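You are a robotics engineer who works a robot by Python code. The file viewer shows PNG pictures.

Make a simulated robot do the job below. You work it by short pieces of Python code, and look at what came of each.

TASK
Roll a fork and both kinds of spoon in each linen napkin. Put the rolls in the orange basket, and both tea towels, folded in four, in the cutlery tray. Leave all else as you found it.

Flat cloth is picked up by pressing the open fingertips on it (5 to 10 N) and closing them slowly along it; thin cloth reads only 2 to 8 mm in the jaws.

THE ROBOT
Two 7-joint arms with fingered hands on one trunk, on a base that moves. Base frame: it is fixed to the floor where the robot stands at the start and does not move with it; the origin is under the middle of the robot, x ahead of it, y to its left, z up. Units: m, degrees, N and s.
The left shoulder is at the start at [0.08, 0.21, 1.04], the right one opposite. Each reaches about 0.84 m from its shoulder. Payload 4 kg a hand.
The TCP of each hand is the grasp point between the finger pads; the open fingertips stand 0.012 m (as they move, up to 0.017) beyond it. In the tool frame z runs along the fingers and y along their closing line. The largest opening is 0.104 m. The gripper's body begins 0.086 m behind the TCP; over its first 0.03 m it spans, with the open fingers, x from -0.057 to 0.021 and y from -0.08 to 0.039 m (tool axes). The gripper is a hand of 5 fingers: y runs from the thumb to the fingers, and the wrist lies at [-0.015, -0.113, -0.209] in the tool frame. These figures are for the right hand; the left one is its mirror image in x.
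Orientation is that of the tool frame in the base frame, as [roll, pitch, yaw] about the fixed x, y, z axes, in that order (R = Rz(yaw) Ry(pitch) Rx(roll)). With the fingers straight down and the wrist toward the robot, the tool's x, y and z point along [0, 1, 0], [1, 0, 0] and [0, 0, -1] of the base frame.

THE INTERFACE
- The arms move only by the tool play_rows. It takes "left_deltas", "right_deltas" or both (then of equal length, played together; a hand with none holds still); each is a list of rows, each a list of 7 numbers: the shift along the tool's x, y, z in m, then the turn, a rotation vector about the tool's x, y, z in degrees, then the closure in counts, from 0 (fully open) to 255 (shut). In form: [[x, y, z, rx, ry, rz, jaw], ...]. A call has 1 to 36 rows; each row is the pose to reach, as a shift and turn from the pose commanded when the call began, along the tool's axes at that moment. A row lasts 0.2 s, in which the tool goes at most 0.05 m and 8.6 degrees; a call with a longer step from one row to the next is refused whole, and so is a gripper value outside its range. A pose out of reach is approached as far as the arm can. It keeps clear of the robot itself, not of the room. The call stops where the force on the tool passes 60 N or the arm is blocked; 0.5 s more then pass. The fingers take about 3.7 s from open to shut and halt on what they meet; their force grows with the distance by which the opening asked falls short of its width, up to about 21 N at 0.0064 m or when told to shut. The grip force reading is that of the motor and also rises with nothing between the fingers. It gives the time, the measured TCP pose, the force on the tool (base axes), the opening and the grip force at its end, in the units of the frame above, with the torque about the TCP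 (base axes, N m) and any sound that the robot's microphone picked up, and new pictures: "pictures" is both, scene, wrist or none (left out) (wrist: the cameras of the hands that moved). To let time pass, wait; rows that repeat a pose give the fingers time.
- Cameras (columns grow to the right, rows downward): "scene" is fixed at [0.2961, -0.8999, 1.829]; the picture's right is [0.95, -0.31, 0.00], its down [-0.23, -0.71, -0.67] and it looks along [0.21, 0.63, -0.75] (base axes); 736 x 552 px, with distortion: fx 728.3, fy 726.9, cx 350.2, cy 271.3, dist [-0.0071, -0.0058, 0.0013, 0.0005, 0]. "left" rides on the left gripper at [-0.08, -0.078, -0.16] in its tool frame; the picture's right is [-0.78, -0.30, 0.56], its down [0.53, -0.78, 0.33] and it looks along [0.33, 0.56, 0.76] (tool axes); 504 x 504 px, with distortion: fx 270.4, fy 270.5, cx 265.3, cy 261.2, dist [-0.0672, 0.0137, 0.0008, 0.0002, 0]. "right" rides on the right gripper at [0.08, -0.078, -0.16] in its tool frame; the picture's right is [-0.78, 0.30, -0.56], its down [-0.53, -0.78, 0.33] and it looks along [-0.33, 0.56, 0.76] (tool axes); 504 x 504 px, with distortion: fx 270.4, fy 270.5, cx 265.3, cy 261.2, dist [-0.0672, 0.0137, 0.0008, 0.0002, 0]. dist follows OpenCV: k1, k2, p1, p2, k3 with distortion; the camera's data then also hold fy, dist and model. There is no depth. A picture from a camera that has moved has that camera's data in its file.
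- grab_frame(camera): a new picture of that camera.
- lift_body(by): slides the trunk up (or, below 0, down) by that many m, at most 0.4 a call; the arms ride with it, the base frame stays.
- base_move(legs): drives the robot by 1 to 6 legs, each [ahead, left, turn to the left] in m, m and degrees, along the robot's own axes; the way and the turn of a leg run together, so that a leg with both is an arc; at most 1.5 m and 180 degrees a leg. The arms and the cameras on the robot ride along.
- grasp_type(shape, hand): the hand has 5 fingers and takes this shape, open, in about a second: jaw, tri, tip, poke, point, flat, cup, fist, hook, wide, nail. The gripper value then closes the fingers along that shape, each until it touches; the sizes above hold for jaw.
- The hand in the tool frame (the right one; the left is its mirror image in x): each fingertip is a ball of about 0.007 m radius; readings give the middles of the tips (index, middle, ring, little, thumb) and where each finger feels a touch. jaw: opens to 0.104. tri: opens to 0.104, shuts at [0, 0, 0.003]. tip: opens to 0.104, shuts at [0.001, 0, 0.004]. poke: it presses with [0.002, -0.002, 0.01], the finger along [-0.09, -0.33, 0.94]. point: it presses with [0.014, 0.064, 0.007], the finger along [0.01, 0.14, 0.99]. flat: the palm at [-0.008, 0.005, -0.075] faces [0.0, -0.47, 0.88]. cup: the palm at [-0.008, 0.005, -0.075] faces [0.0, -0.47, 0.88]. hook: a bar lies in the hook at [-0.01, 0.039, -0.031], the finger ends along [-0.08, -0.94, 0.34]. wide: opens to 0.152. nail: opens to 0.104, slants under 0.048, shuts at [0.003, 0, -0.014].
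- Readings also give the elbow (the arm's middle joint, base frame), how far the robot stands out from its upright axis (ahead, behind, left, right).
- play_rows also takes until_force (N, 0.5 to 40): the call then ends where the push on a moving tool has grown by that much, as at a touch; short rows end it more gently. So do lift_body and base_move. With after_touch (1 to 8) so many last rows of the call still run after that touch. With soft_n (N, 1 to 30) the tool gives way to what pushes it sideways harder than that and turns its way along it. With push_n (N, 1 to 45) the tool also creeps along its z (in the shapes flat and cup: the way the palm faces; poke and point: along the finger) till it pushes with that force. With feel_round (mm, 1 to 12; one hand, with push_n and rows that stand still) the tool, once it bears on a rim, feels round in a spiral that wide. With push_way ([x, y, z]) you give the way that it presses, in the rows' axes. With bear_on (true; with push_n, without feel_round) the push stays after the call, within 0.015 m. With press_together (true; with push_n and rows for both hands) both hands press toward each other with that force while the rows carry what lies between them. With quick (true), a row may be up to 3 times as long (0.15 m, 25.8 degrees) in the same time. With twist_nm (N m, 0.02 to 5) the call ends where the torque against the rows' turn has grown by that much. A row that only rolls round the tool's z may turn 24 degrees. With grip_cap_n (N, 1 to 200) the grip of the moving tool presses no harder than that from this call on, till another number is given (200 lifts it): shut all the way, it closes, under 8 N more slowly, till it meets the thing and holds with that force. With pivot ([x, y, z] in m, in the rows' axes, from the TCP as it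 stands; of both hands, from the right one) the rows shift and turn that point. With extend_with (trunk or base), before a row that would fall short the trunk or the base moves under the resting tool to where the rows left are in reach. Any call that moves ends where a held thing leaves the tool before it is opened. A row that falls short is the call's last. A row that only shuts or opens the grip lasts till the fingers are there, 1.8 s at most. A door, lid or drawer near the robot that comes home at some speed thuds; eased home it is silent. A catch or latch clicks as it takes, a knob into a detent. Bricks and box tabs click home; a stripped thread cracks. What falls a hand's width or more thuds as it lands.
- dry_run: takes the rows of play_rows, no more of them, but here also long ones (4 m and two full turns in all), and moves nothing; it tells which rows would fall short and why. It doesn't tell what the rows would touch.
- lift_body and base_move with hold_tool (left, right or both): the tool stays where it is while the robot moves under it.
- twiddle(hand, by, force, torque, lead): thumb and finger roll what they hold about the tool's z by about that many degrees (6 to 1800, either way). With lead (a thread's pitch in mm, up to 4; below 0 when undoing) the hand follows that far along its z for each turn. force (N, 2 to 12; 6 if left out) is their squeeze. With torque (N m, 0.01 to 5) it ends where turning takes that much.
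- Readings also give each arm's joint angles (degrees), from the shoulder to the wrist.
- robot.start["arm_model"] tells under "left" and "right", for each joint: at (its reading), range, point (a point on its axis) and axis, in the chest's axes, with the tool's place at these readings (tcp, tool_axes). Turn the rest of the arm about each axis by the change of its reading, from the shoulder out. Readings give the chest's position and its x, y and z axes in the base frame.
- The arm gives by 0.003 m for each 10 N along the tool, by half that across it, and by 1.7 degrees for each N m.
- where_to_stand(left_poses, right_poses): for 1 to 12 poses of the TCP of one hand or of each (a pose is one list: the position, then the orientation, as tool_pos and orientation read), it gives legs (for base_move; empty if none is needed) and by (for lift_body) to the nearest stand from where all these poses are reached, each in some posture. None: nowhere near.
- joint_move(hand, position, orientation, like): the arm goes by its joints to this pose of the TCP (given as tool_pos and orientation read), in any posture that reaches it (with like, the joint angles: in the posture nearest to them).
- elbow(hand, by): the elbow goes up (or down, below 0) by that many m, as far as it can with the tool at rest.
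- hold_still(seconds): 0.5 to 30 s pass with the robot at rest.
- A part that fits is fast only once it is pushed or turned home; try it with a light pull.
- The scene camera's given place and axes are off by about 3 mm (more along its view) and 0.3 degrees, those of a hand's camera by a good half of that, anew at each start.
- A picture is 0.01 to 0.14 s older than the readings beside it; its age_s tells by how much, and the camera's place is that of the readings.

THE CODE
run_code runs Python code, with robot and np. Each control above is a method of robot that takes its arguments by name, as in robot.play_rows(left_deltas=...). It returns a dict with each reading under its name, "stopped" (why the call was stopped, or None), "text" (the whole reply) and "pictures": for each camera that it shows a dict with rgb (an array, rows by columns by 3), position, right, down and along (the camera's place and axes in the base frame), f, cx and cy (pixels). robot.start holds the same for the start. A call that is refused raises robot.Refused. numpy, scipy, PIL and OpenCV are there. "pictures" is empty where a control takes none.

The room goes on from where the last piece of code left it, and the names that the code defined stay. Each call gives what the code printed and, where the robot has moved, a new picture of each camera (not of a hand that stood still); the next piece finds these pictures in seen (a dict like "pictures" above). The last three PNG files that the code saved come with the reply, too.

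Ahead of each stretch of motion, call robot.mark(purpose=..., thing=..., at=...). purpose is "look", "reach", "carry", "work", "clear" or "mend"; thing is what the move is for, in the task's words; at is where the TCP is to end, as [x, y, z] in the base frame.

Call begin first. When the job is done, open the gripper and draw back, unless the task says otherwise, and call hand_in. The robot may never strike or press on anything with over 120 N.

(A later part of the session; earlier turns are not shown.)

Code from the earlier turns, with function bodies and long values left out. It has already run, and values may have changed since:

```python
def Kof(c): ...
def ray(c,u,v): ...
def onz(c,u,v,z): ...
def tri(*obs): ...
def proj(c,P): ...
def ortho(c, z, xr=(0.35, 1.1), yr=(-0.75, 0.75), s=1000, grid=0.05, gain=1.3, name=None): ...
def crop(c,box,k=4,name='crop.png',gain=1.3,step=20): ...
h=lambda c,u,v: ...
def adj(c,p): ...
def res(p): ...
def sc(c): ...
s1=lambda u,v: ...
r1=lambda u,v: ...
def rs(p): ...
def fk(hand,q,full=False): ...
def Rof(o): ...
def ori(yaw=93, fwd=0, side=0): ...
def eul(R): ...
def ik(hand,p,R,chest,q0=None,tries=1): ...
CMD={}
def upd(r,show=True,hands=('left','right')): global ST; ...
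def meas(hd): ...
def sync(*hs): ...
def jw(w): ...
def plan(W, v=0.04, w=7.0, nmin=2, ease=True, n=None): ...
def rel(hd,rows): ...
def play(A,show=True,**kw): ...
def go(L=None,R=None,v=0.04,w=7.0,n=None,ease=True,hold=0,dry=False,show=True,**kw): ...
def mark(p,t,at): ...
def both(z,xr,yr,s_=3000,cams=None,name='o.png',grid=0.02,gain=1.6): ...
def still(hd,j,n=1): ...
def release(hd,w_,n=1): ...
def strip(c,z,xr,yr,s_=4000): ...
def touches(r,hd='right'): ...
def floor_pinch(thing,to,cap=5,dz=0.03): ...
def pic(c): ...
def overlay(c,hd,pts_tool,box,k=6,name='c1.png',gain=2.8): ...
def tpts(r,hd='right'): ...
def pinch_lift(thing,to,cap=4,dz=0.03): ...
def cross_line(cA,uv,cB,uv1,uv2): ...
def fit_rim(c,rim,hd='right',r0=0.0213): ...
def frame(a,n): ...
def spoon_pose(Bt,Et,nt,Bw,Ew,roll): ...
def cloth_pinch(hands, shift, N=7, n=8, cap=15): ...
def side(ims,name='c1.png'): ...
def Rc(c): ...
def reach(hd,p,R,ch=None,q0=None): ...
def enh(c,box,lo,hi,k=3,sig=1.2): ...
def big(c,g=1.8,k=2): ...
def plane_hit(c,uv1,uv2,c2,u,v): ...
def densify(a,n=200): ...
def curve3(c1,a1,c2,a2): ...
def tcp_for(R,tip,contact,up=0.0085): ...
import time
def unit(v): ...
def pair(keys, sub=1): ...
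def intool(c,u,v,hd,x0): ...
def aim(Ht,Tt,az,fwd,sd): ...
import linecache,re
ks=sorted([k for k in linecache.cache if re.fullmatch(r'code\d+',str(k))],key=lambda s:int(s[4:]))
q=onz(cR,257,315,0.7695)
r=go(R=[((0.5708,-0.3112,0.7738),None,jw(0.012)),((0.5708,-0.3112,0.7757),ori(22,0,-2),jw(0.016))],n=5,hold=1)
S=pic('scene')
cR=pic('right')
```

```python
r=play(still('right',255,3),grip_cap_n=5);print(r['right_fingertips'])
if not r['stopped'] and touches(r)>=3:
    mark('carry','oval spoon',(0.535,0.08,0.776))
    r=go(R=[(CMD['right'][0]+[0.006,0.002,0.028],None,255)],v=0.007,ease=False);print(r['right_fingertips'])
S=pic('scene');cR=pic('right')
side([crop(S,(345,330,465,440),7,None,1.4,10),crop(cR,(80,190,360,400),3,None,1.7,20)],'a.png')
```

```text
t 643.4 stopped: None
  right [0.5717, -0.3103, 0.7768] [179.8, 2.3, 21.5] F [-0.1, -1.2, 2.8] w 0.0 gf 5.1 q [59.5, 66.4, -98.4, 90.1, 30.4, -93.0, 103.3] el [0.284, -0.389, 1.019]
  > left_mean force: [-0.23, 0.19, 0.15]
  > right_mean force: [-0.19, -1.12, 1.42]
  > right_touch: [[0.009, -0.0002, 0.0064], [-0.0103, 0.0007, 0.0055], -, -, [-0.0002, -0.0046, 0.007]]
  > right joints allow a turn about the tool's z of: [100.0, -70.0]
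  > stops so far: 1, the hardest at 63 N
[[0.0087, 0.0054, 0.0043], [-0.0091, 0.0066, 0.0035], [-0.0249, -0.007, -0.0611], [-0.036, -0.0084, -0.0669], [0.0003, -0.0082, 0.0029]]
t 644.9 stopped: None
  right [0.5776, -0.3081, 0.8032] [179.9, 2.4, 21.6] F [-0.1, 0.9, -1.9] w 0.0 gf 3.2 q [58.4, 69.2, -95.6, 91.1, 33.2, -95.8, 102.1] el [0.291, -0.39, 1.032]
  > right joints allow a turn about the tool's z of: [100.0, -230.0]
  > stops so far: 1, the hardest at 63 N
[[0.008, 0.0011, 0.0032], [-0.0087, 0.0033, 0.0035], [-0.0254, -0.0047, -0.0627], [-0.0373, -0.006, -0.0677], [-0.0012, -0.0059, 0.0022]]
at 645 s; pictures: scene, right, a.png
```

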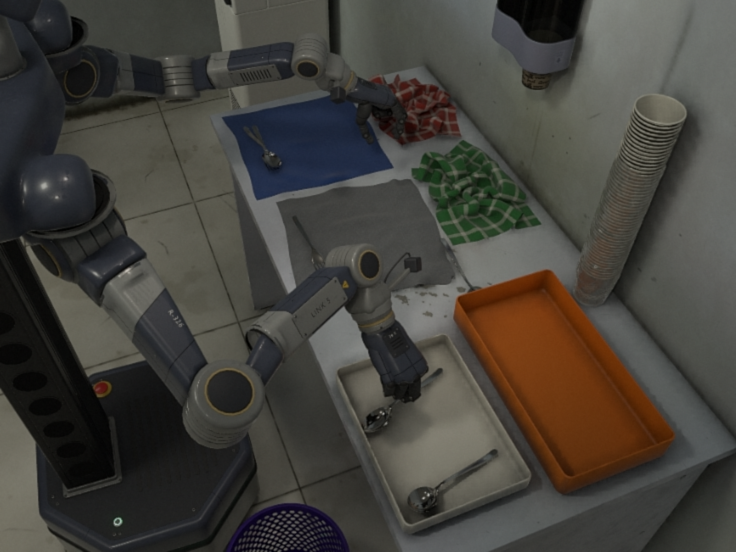

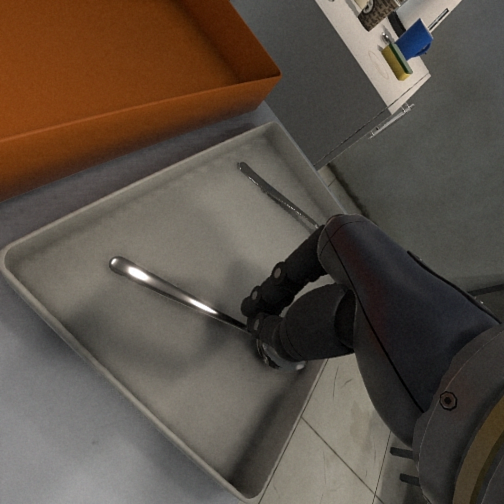

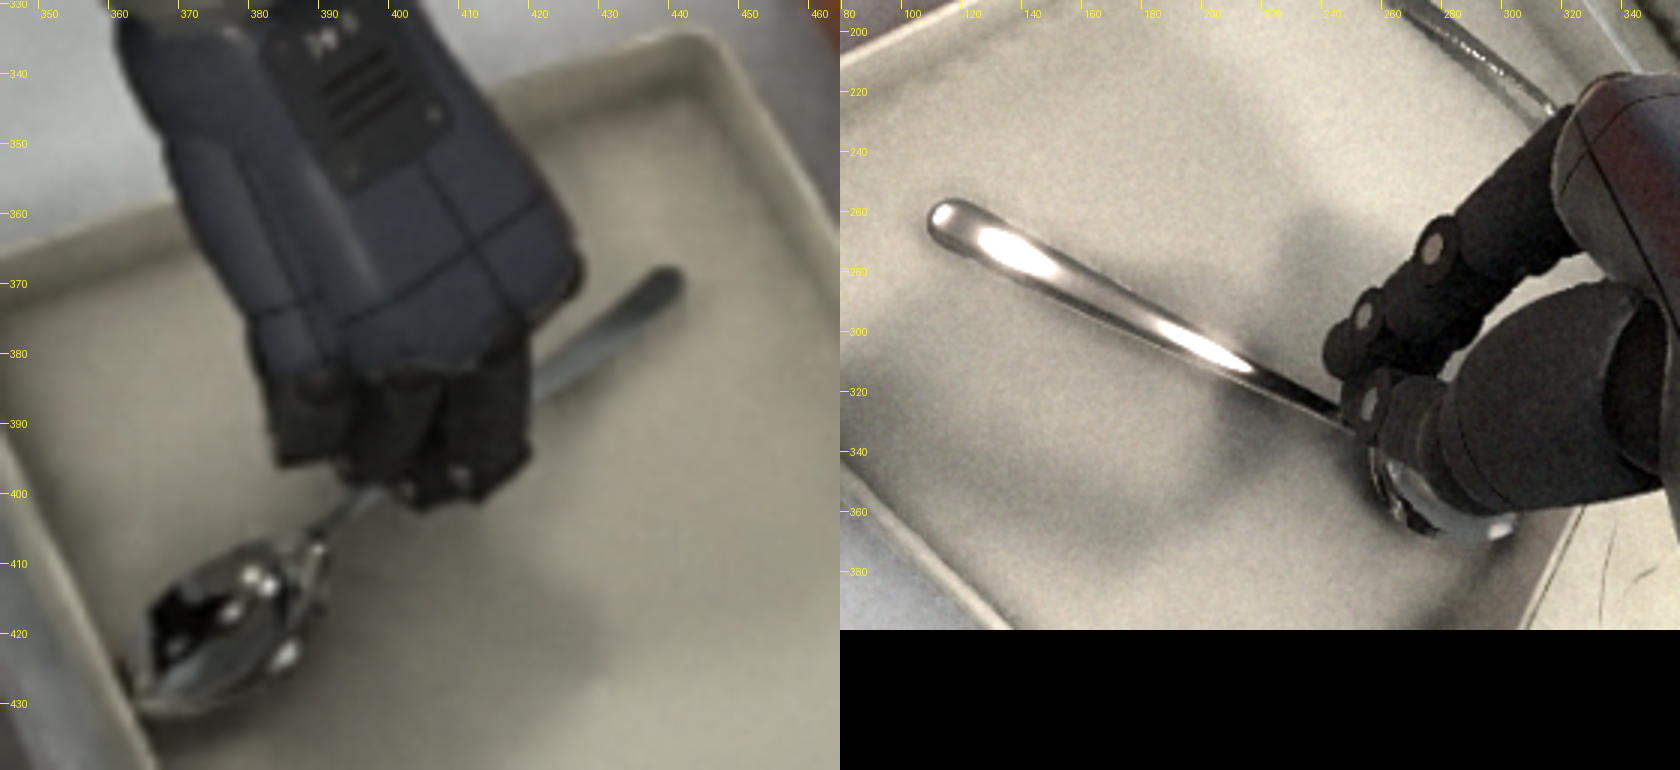

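```python
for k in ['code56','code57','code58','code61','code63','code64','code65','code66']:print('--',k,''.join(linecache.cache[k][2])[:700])
S=pic('scene');cR=pic('right')
both(0.767,(0.48,0.60),(-0.38,-0.27),6000,[cR,S],'o.png',grid=0.01,gain=1.8)
print('end',tri((S,441.5,368.5),(cR,110,259)))
```

```text
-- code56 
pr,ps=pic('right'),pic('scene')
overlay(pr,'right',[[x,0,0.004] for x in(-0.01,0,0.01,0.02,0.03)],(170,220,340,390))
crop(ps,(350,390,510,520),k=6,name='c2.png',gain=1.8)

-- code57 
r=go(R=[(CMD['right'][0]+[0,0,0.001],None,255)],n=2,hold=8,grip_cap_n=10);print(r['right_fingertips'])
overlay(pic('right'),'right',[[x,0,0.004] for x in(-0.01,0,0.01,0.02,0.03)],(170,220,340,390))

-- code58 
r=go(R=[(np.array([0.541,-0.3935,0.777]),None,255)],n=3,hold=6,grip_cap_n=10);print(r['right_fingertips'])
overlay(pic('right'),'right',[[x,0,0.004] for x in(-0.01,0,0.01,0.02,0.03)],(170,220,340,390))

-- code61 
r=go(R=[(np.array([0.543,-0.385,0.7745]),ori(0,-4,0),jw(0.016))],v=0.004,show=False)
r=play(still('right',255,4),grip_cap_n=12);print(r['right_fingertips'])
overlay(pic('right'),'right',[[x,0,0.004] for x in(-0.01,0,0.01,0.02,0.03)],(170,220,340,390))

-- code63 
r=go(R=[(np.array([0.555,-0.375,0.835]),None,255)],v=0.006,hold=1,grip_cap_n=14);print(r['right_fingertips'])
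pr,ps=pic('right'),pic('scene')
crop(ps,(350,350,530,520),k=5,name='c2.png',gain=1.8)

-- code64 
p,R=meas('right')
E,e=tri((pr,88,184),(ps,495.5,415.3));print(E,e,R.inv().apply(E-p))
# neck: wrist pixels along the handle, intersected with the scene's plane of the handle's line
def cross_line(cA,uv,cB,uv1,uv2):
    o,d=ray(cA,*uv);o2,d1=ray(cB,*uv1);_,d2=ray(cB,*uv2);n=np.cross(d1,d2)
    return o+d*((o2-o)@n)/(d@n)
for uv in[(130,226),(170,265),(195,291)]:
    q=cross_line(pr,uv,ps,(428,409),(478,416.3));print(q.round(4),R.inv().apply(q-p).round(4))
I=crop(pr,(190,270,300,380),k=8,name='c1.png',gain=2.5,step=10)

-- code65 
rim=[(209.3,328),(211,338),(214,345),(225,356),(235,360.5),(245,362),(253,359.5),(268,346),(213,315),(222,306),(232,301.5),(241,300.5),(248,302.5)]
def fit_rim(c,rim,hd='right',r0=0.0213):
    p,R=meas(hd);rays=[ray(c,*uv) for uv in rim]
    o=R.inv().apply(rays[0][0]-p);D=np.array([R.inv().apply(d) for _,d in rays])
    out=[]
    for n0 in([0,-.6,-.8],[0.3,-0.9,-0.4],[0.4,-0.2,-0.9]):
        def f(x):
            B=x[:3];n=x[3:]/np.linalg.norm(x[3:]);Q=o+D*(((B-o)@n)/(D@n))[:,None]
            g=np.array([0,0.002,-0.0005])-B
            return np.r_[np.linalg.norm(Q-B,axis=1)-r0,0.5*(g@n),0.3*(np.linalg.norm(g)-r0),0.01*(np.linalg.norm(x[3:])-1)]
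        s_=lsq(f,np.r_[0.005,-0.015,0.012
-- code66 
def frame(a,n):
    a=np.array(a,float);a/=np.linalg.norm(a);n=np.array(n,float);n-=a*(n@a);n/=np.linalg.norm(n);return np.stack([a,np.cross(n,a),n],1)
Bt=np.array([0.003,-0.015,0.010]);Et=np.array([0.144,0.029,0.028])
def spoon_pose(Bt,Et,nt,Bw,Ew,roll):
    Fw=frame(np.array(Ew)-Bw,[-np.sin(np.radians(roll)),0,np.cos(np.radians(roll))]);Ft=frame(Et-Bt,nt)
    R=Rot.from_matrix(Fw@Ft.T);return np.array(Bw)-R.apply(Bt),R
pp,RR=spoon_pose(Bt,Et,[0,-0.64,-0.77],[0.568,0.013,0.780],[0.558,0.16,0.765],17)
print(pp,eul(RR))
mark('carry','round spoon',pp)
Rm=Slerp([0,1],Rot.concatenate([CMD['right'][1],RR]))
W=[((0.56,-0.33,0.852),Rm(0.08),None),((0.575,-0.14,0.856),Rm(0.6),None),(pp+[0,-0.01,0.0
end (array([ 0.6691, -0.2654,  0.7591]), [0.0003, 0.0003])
at 645 s; pictures: o.png
```

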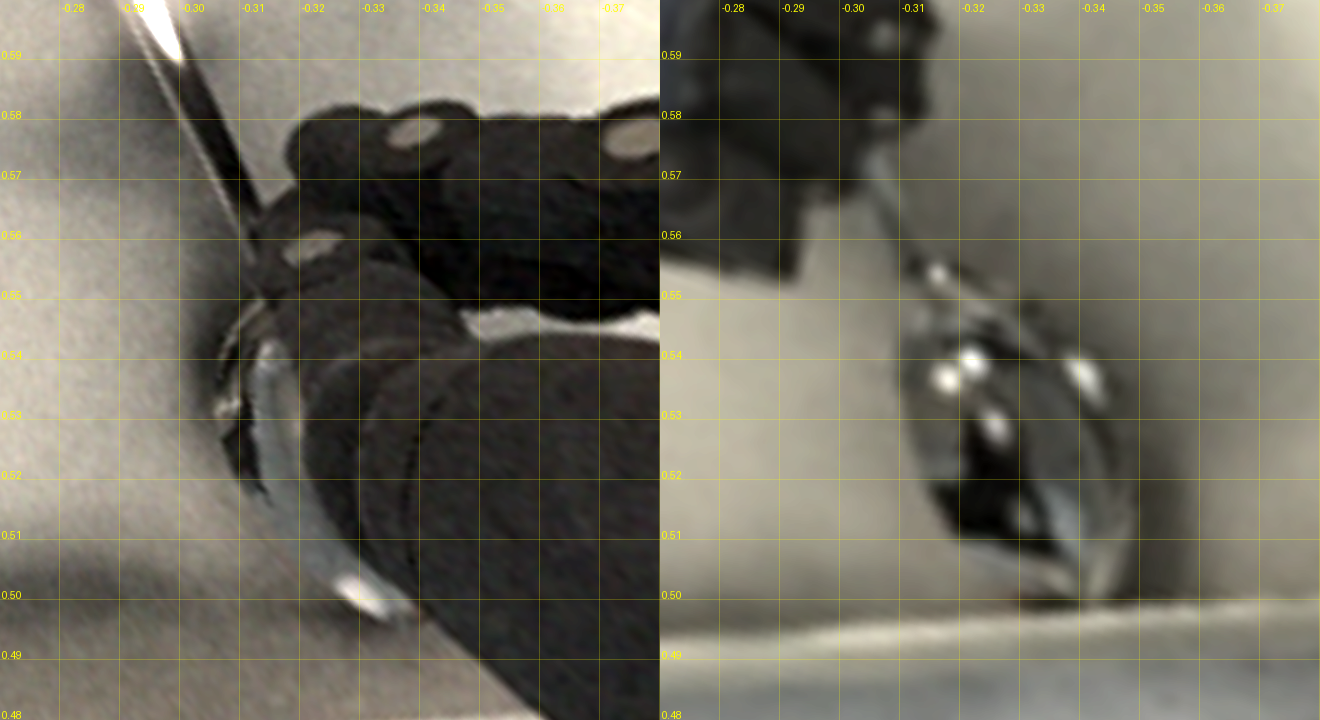

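```python
mark('mend','oval spoon',(0.531,-0.325,0.7675))
r=go(R=[((0.545,-0.319,0.797),ori(23,2,0),jw(0.045)),((0.5315,-0.3252,0.782),ori(23.5,3,0),jw(0.05)),((0.531,-0.3255,0.7682),ori(23.5,4,0),jw(0.05))],v=0.013,until_force=7)
print(r['right_fingertips'])
S=pic('scene');cR=pic('right')
side([crop(S,(335,360,445,450),7,None,1.4,10),crop(cR,(180,240,330,380),6,None,1.8,10)],'a.png')
both(0.765,(0.48,0.60),(-0.38,-0.27),6000,[cR,S],'o.png',grid=0.01,gain=1.8)
```

```text
t 648.2 stopped: None
  right [0.5314, -0.3243, 0.7684] [176.0, 0.0, 23.7] F [-0.3, -0.5, 1.4] w 0.0488 gf 0.0 q [69.8, 65.7, -107.1, 100.4, 22.8, -90.3, 107.3] el [0.238, -0.406, 1.018]
  > right_touch: [-, -, -, -, [0.004, -0.0373, 0.0122]]
  > right joints allow a turn about the tool's z of: [90.0, -80.0]
  > stops so far: 1, the hardest at 63 N
[[0.0084, 0.0315, 0.0036], [-0.0101, 0.0323, 0.0044], [-0.0236, -0.0061, -0.0572], [-0.0378, -0.0076, -0.0624], [0.0002, -0.033, 0.0032]]
at 648 s; pictures: scene, right, a.png, o.png
```

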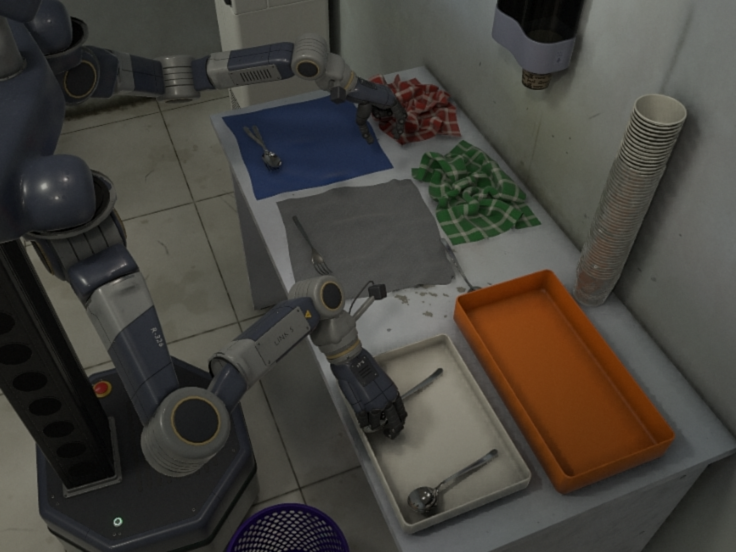

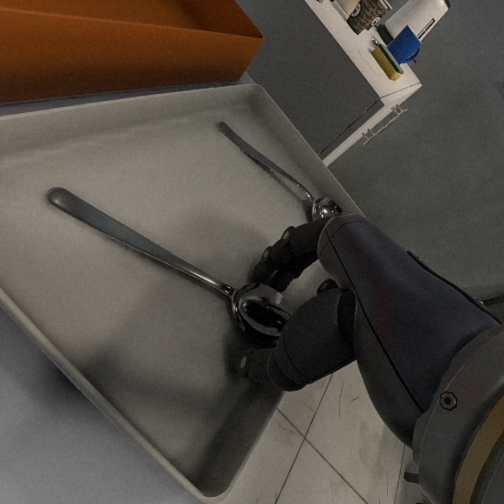

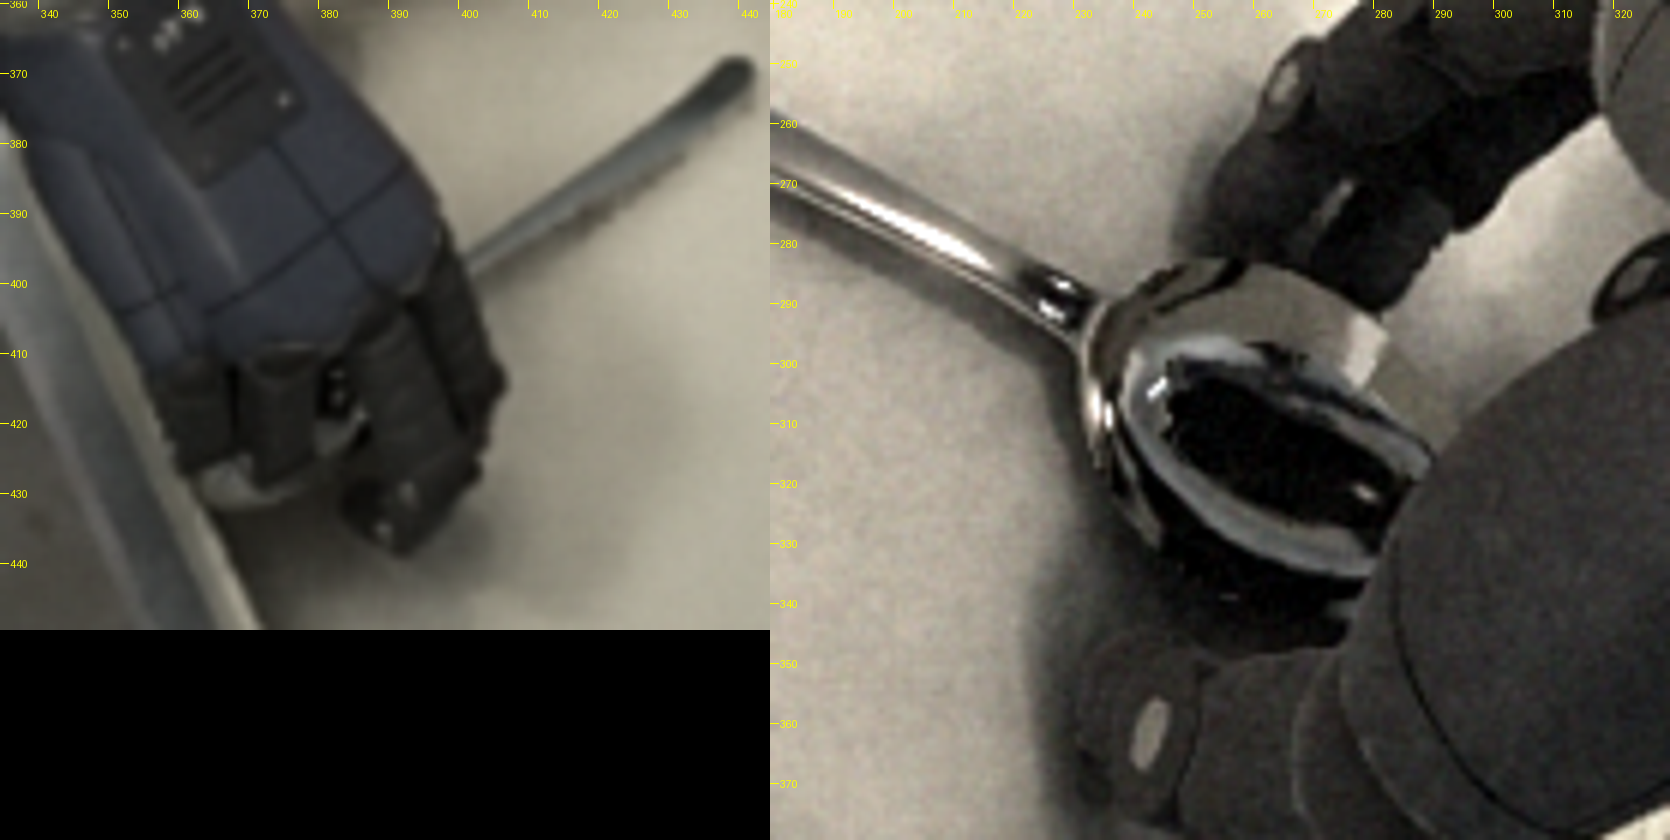

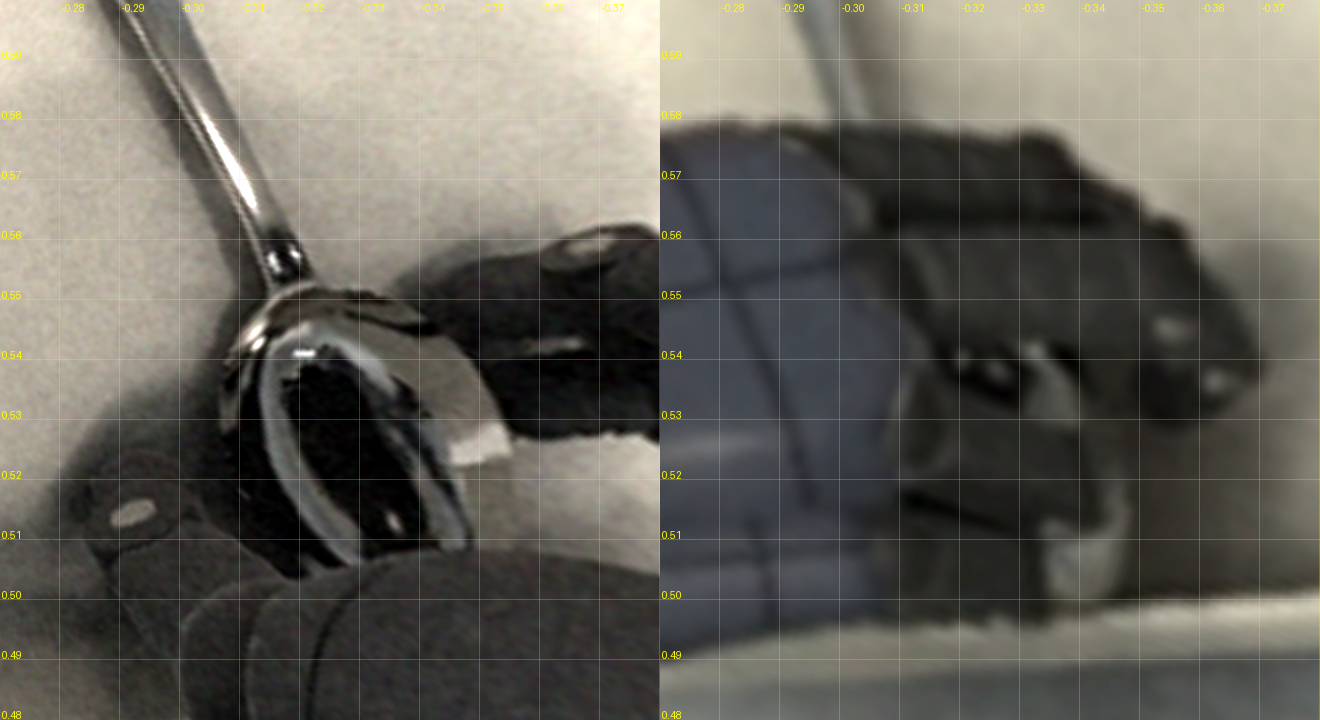

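```python
r=go(R=[((0.5292,-0.3285,0.7718),ori(23.5,9,0),jw(0.048))],n=2,show=False);print(r['right_tool_pos'])
r=play(still('right',255,2),grip_cap_n=7);print(r['right_fingertips'])
cR=pic('right')
crop(cR,(180,240,330,380),6,'a.png',1.8,10)
```

```text
[0.5294, -0.3271, 0.7714]
t 650.7 stopped: None
  right [0.5295, -0.3271, 0.7713] [171.3, 0.0, 23.6] F [0.3, 0.5, -2.0] w 0.0262 gf 2.8 q [69.1, 65.3, -109.6, 101.7, 17.7, -92.8, 110.5] el [0.241, -0.405, 1.017]
  > left_mean force: [-0.31, 0.22, 0.24]
  > right_mean force: [0.59, 0.33, -1.82]
  > right_touch: [-, [-0.0078, 0.0109, 0.0015], -, -, [-0.0053, -0.02, 0.01]]
  > right joints allow a turn about the tool's z of: [80.0, -80.0]
  > stops so far: 1, the hardest at 63 N
[[0.0084, 0.0185, 0.0031], [-0.0088, 0.0162, 0.0025], [-0.0246, -0.0064, -0.0615], [-0.0358, -0.0074, -0.067], [0.0004, -0.0194, 0.0031]]
at 651 s; pictures: scene, right, a.png
```

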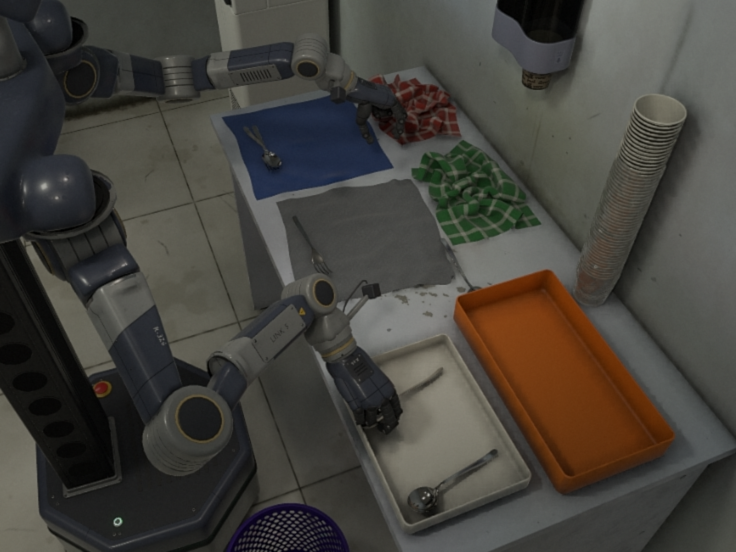

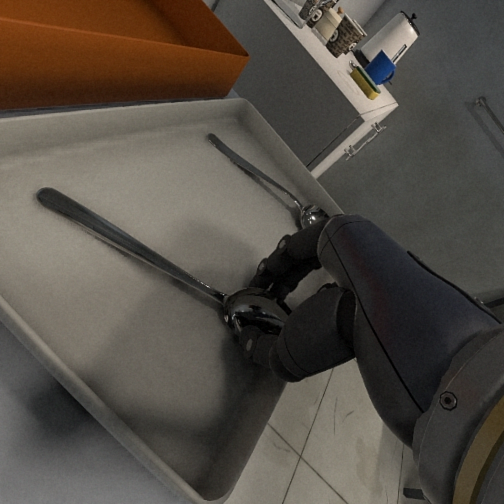

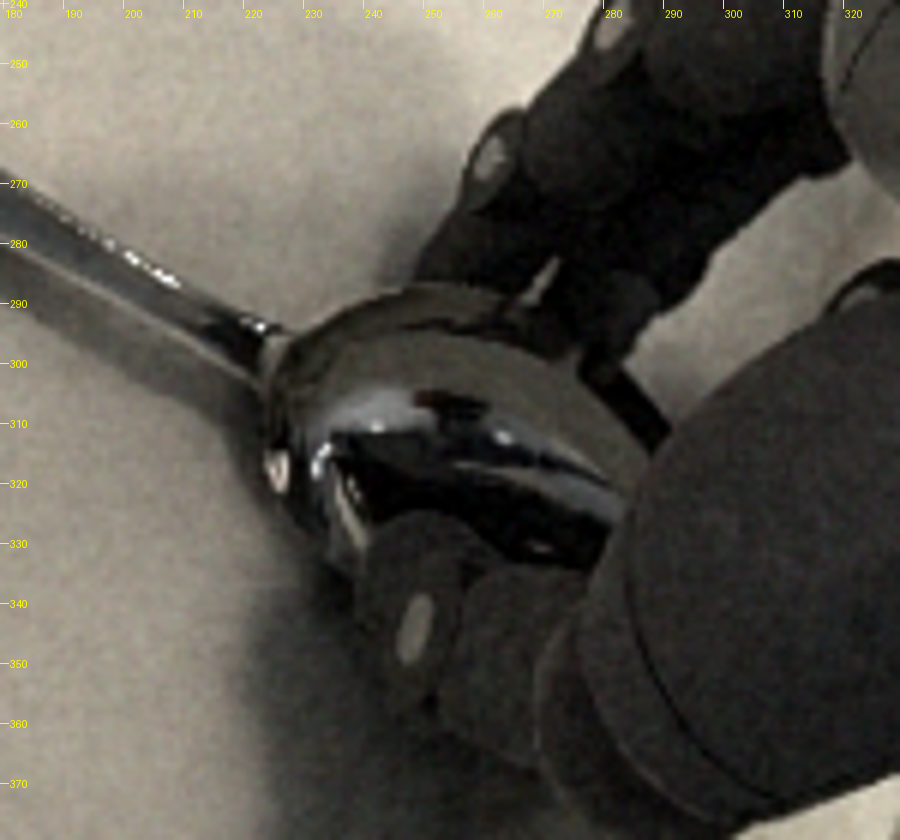

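```python
r=go(R=[((0.5325,-0.333,0.7752),ori(23.5,-7,0),255)],n=5,hold=2,grip_cap_n=12);print(r['right_fingertips'])
S=pic('scene');cR=pic('right')
side([crop(S,(335,350,455,450),7,None,1.4,10),crop(cR,(180,240,330,380),6,None,1.8,10)],'a.png')
```

```text
t 652.5 stopped: None
  right [0.5326, -0.3325, 0.7751] [-173.0, 0.1, 23.3] F [-0.2, 0.1, -0.6] w 0.0167 gf 4.9 q [72.6, 67.5, -100.1, 96.7, 36.2, -86.3, 97.0] el [0.225, -0.412, 1.025]
  > left_mean force: [-0.29, 0.18, 0.25]
  > right_mean force: [-0.22, 0.29, -0.7]
  > right_touch: [-, [-0.0077, 0.0066, 0.0009], -, -, [-0.0012, -0.0149, 0.01]]
  > right joints allow a turn about the tool's z of: [100.0, -70.0]
  > stops so far: 1, the hardest at 63 N
[[0.0079, 0.0124, 0.0028], [-0.0103, 0.0129, 0.0026], [-0.0245, -0.0041, -0.0637], [-0.0366, -0.006, -0.0686], [0.0007, -0.0134, 0.0024]]
at 653 s; pictures: scene, right, a.png
```

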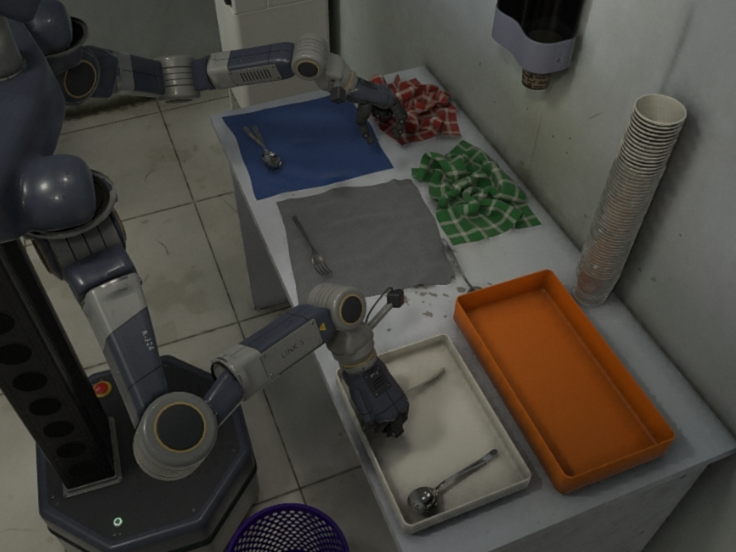

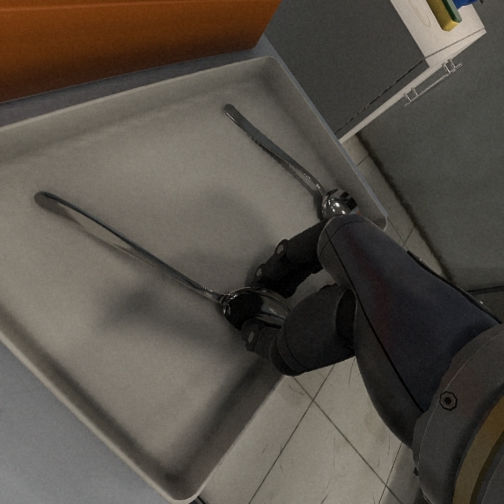

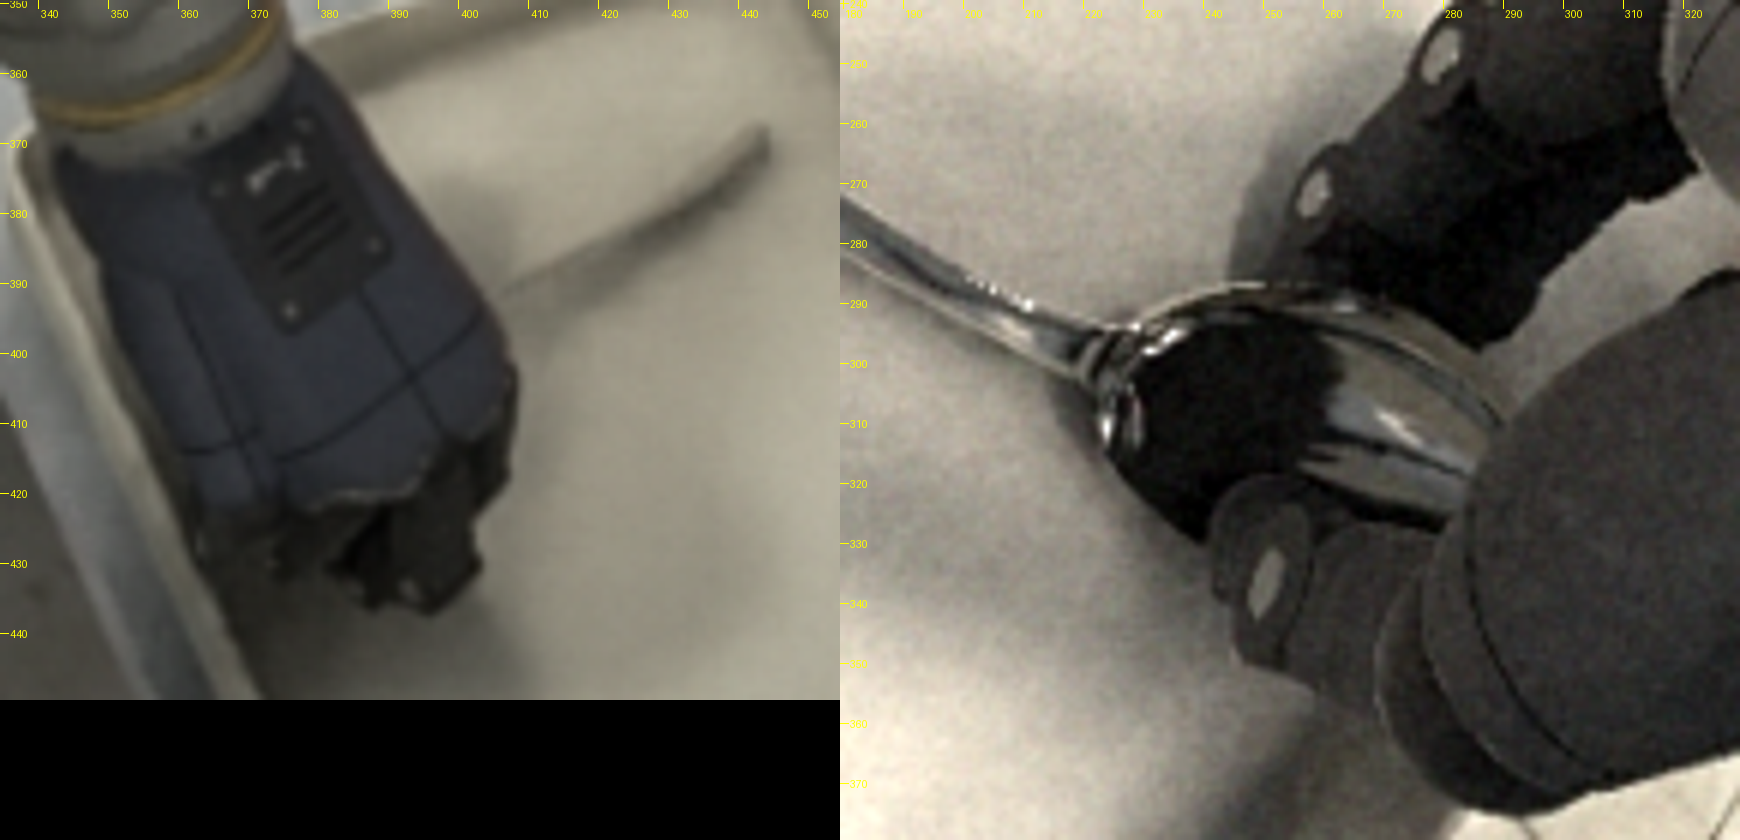

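```python
r=play(still('right',255,6),grip_cap_n=12);print(r['right_fingertips'])
S=pic('scene');cR=pic('right')
side([crop(S,(335,350,455,450),7,None,1.4,10),crop(cR,(180,240,330,380),6,None,1.8,10)],'a.png')
```

```text
t 653.8 stopped: None
  right [0.5325, -0.3324, 0.7751] [-173.0, 0.1, 23.3] F [-0.3, 0.3, -0.7] w 0.0176 gf 5.5 q [72.6, 67.5, -100.1, 96.7, 36.2, -86.3, 97.0] el [0.225, -0.412, 1.025]
  > left_mean force: [-0.3, 0.17, 0.24]
  > right_mean force: [-0.27, 0.26, -0.73]
  > right_touch: [-, [-0.0079, 0.0075, -0.0006], -, -, [-0.0013, -0.0129, 0.0091]]
  > right joints allow a turn about the tool's z of: [100.0, -70.0]
  > stops so far: 1, the hardest at 63 N
[[0.0079, 0.0124, 0.0028], [-0.0091, 0.0126, 0.0025], [-0.0245, -0.0041, -0.0637], [-0.0366, -0.006, -0.0686], [0.0016, -0.0132, 0.0009]]
at 654 s; pictures: scene, a.png
```

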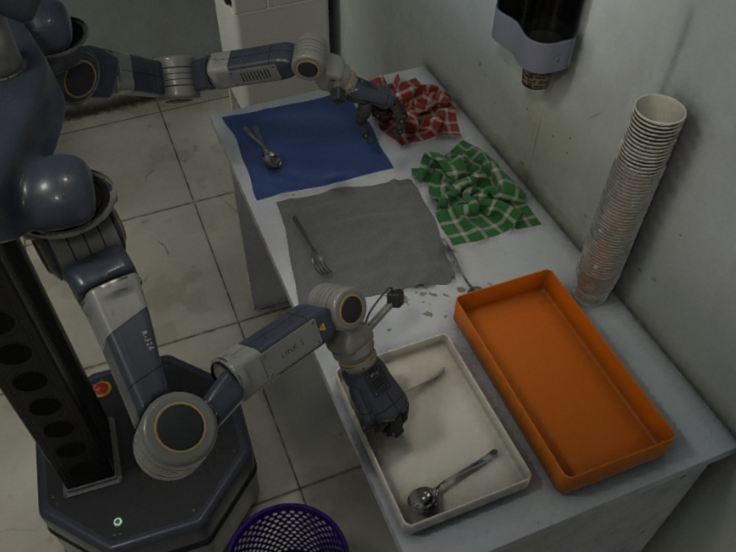

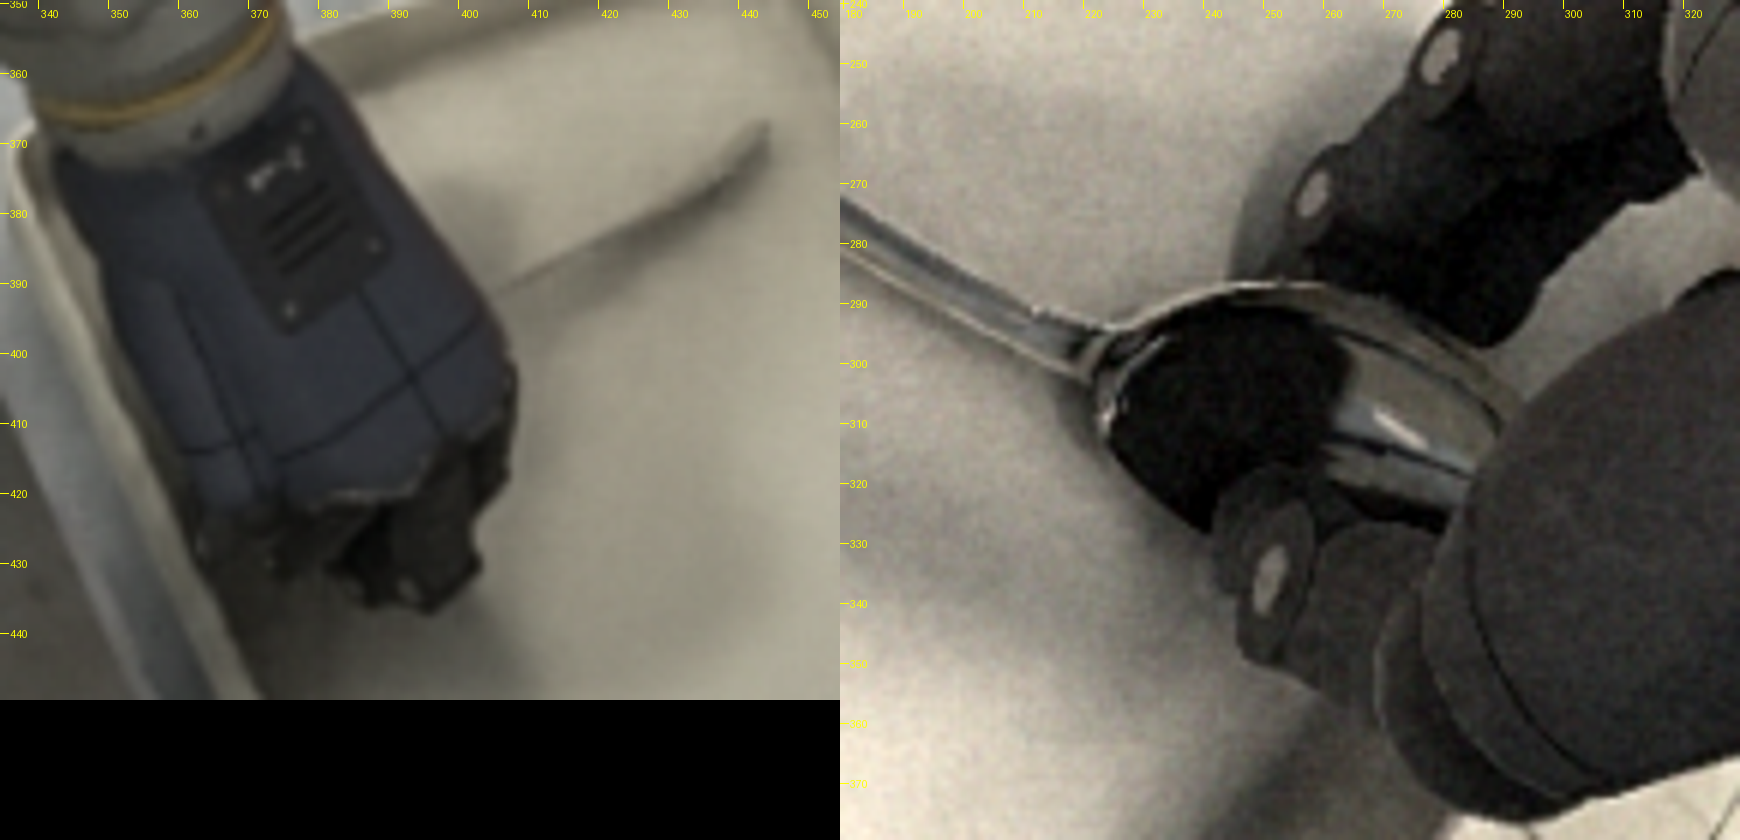

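```python
r=go(R=[((0.5325,-0.3325,0.772),None,jw(0.024))],n=2,ease=False,hold=1)
print(r['right_fingertips'])
S=pic('scene');cR=pic('right')
side([crop(S,(335,350,455,450),7,None,1.4,10),crop(cR,(180,240,330,380),6,None,1.8,10)],'a.png')
```

```text
t 654.9 stopped: None
  right [0.5328, -0.3317, 0.7717] [-173.0, 0.1, 23.3] F [0.1, -0.6, -0.3] w 0.0216 gf 0.1 q [72.5, 67.1, -100.4, 96.4, 35.8, -86.1, 97.2] el [0.226, -0.411, 1.023]
  > right joints allow a turn about the tool's z of: [100.0, -70.0]
  > stops so far: 1, the hardest at 63 N
[[0.0071, 0.0199, 0.0042], [-0.0086, 0.0192, 0.0042], [-0.0248, -0.0072, -0.0558], [-0.0353, -0.0083, -0.0616], [-0.0002, -0.0199, 0.0036]]
at 655 s; pictures: scene, right, a.png
```

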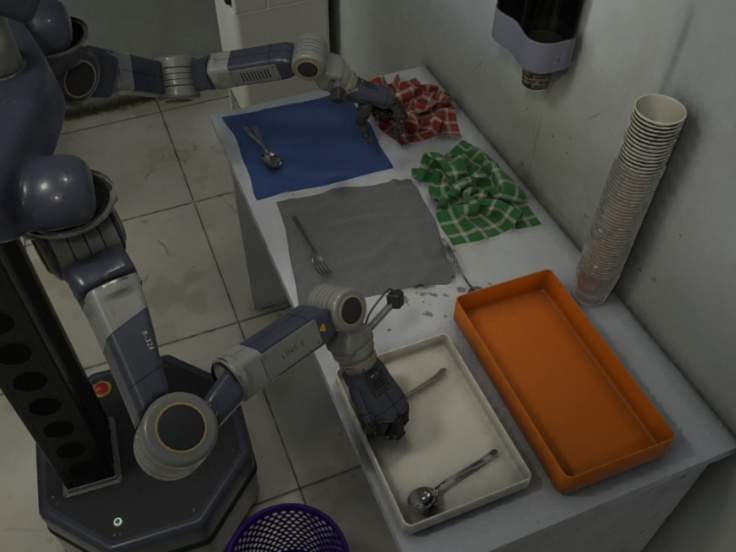

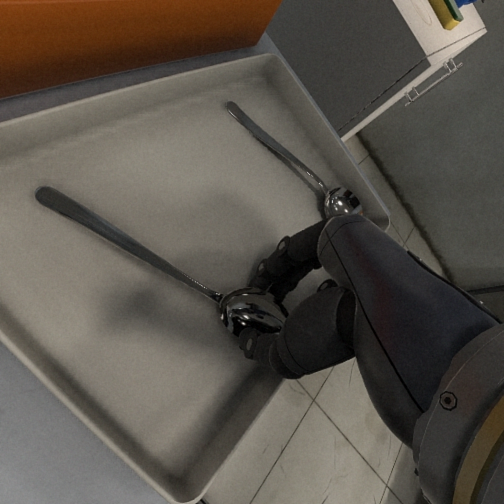

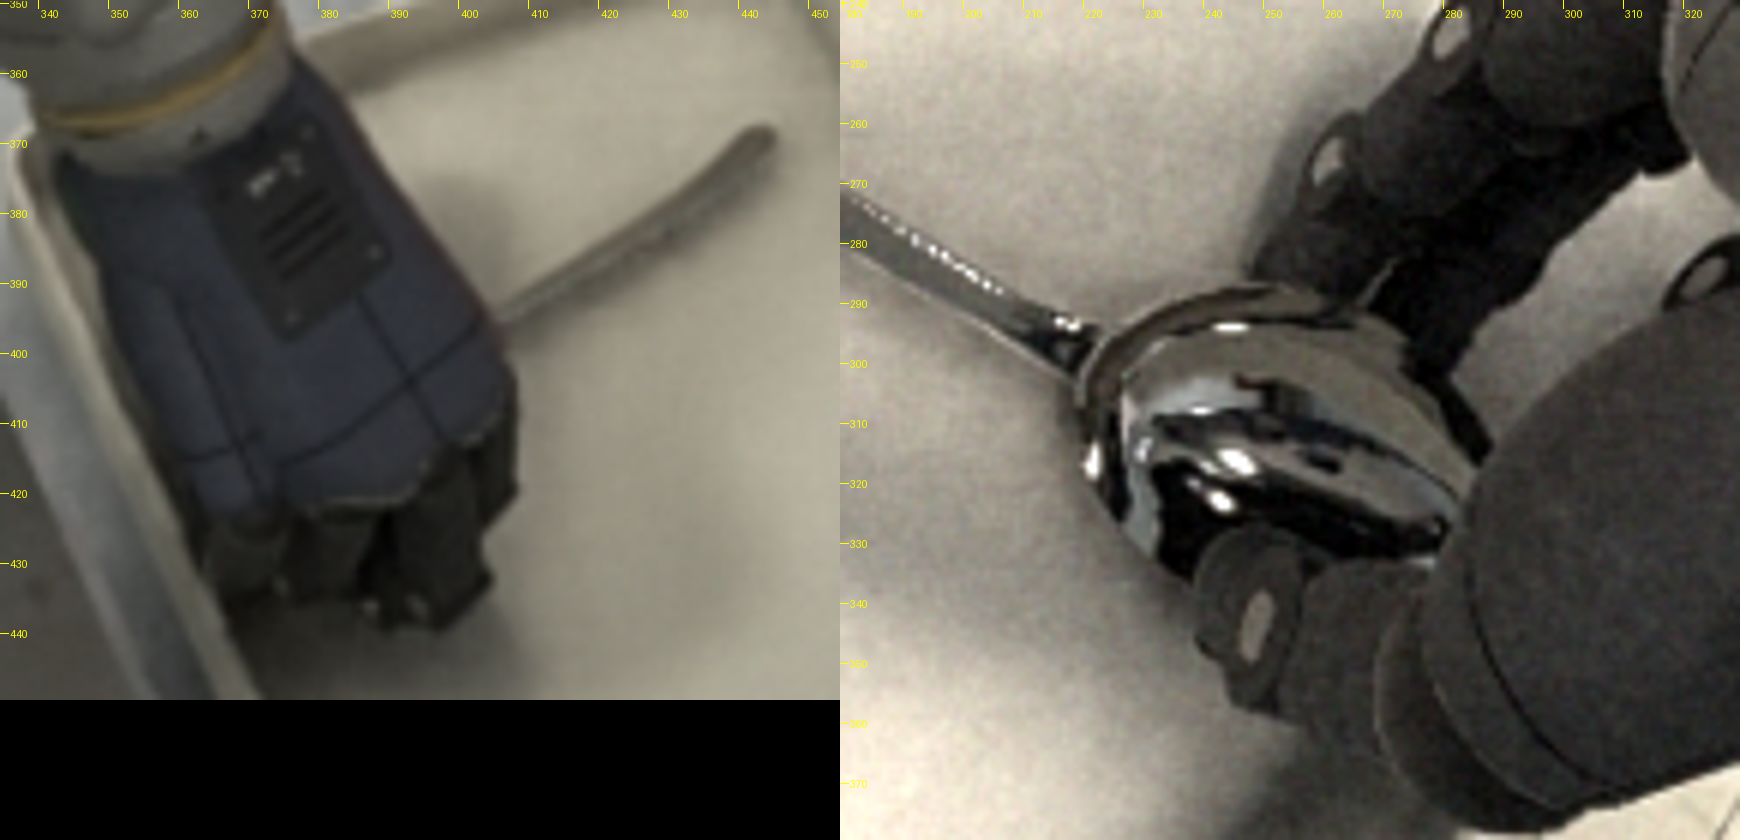

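```python
r=go(R=[((0.5380,-0.3432,0.7757),ori(23.5,-9,0),255)],n=6,ease=False,hold=3,grip_cap_n=13);print(r['right_fingertips'])
S=pic('scene');cR=pic('right')
side([crop(S,(335,350,455,450),7,None,1.4,10),crop(cR,(180,240,330,380),6,None,1.8,10)],'a.png')
```

```text
t 657.2 stopped: None
  right [0.5384, -0.343, 0.7752] [-171.0, 0.0, 23.3] F [1.0, 0.3, 0.2] w 0.0 gf 13.2 q [72.9, 67.7, -98.2, 93.6, 38.9, -84.6, 93.3] el [0.224, -0.413, 1.025]
  > left_mean force: [-0.31, 0.16, 0.23]
  > right_mean force: [0.89, 0.49, -0.03]
  > right_touch: [[0.0084, 0.0009, 0.0028], [-0.0079, 0.0021, 0.0031], -, -, [0.0004, 0.0004, 0.0041]]
  > right joints allow a turn about the tool's z of: [120.0, -210.0]
  > stops so far: 1, the hardest at 63 N
[[0.0086, 0.0053, 0.0043], [-0.0093, 0.0055, 0.003], [-0.0245, -0.0071, -0.0594], [-0.0364, -0.0077, -0.0654], [-0.0003, -0.0054, 0.0026]]
at 657 s; pictures: scene, right, a.png
```

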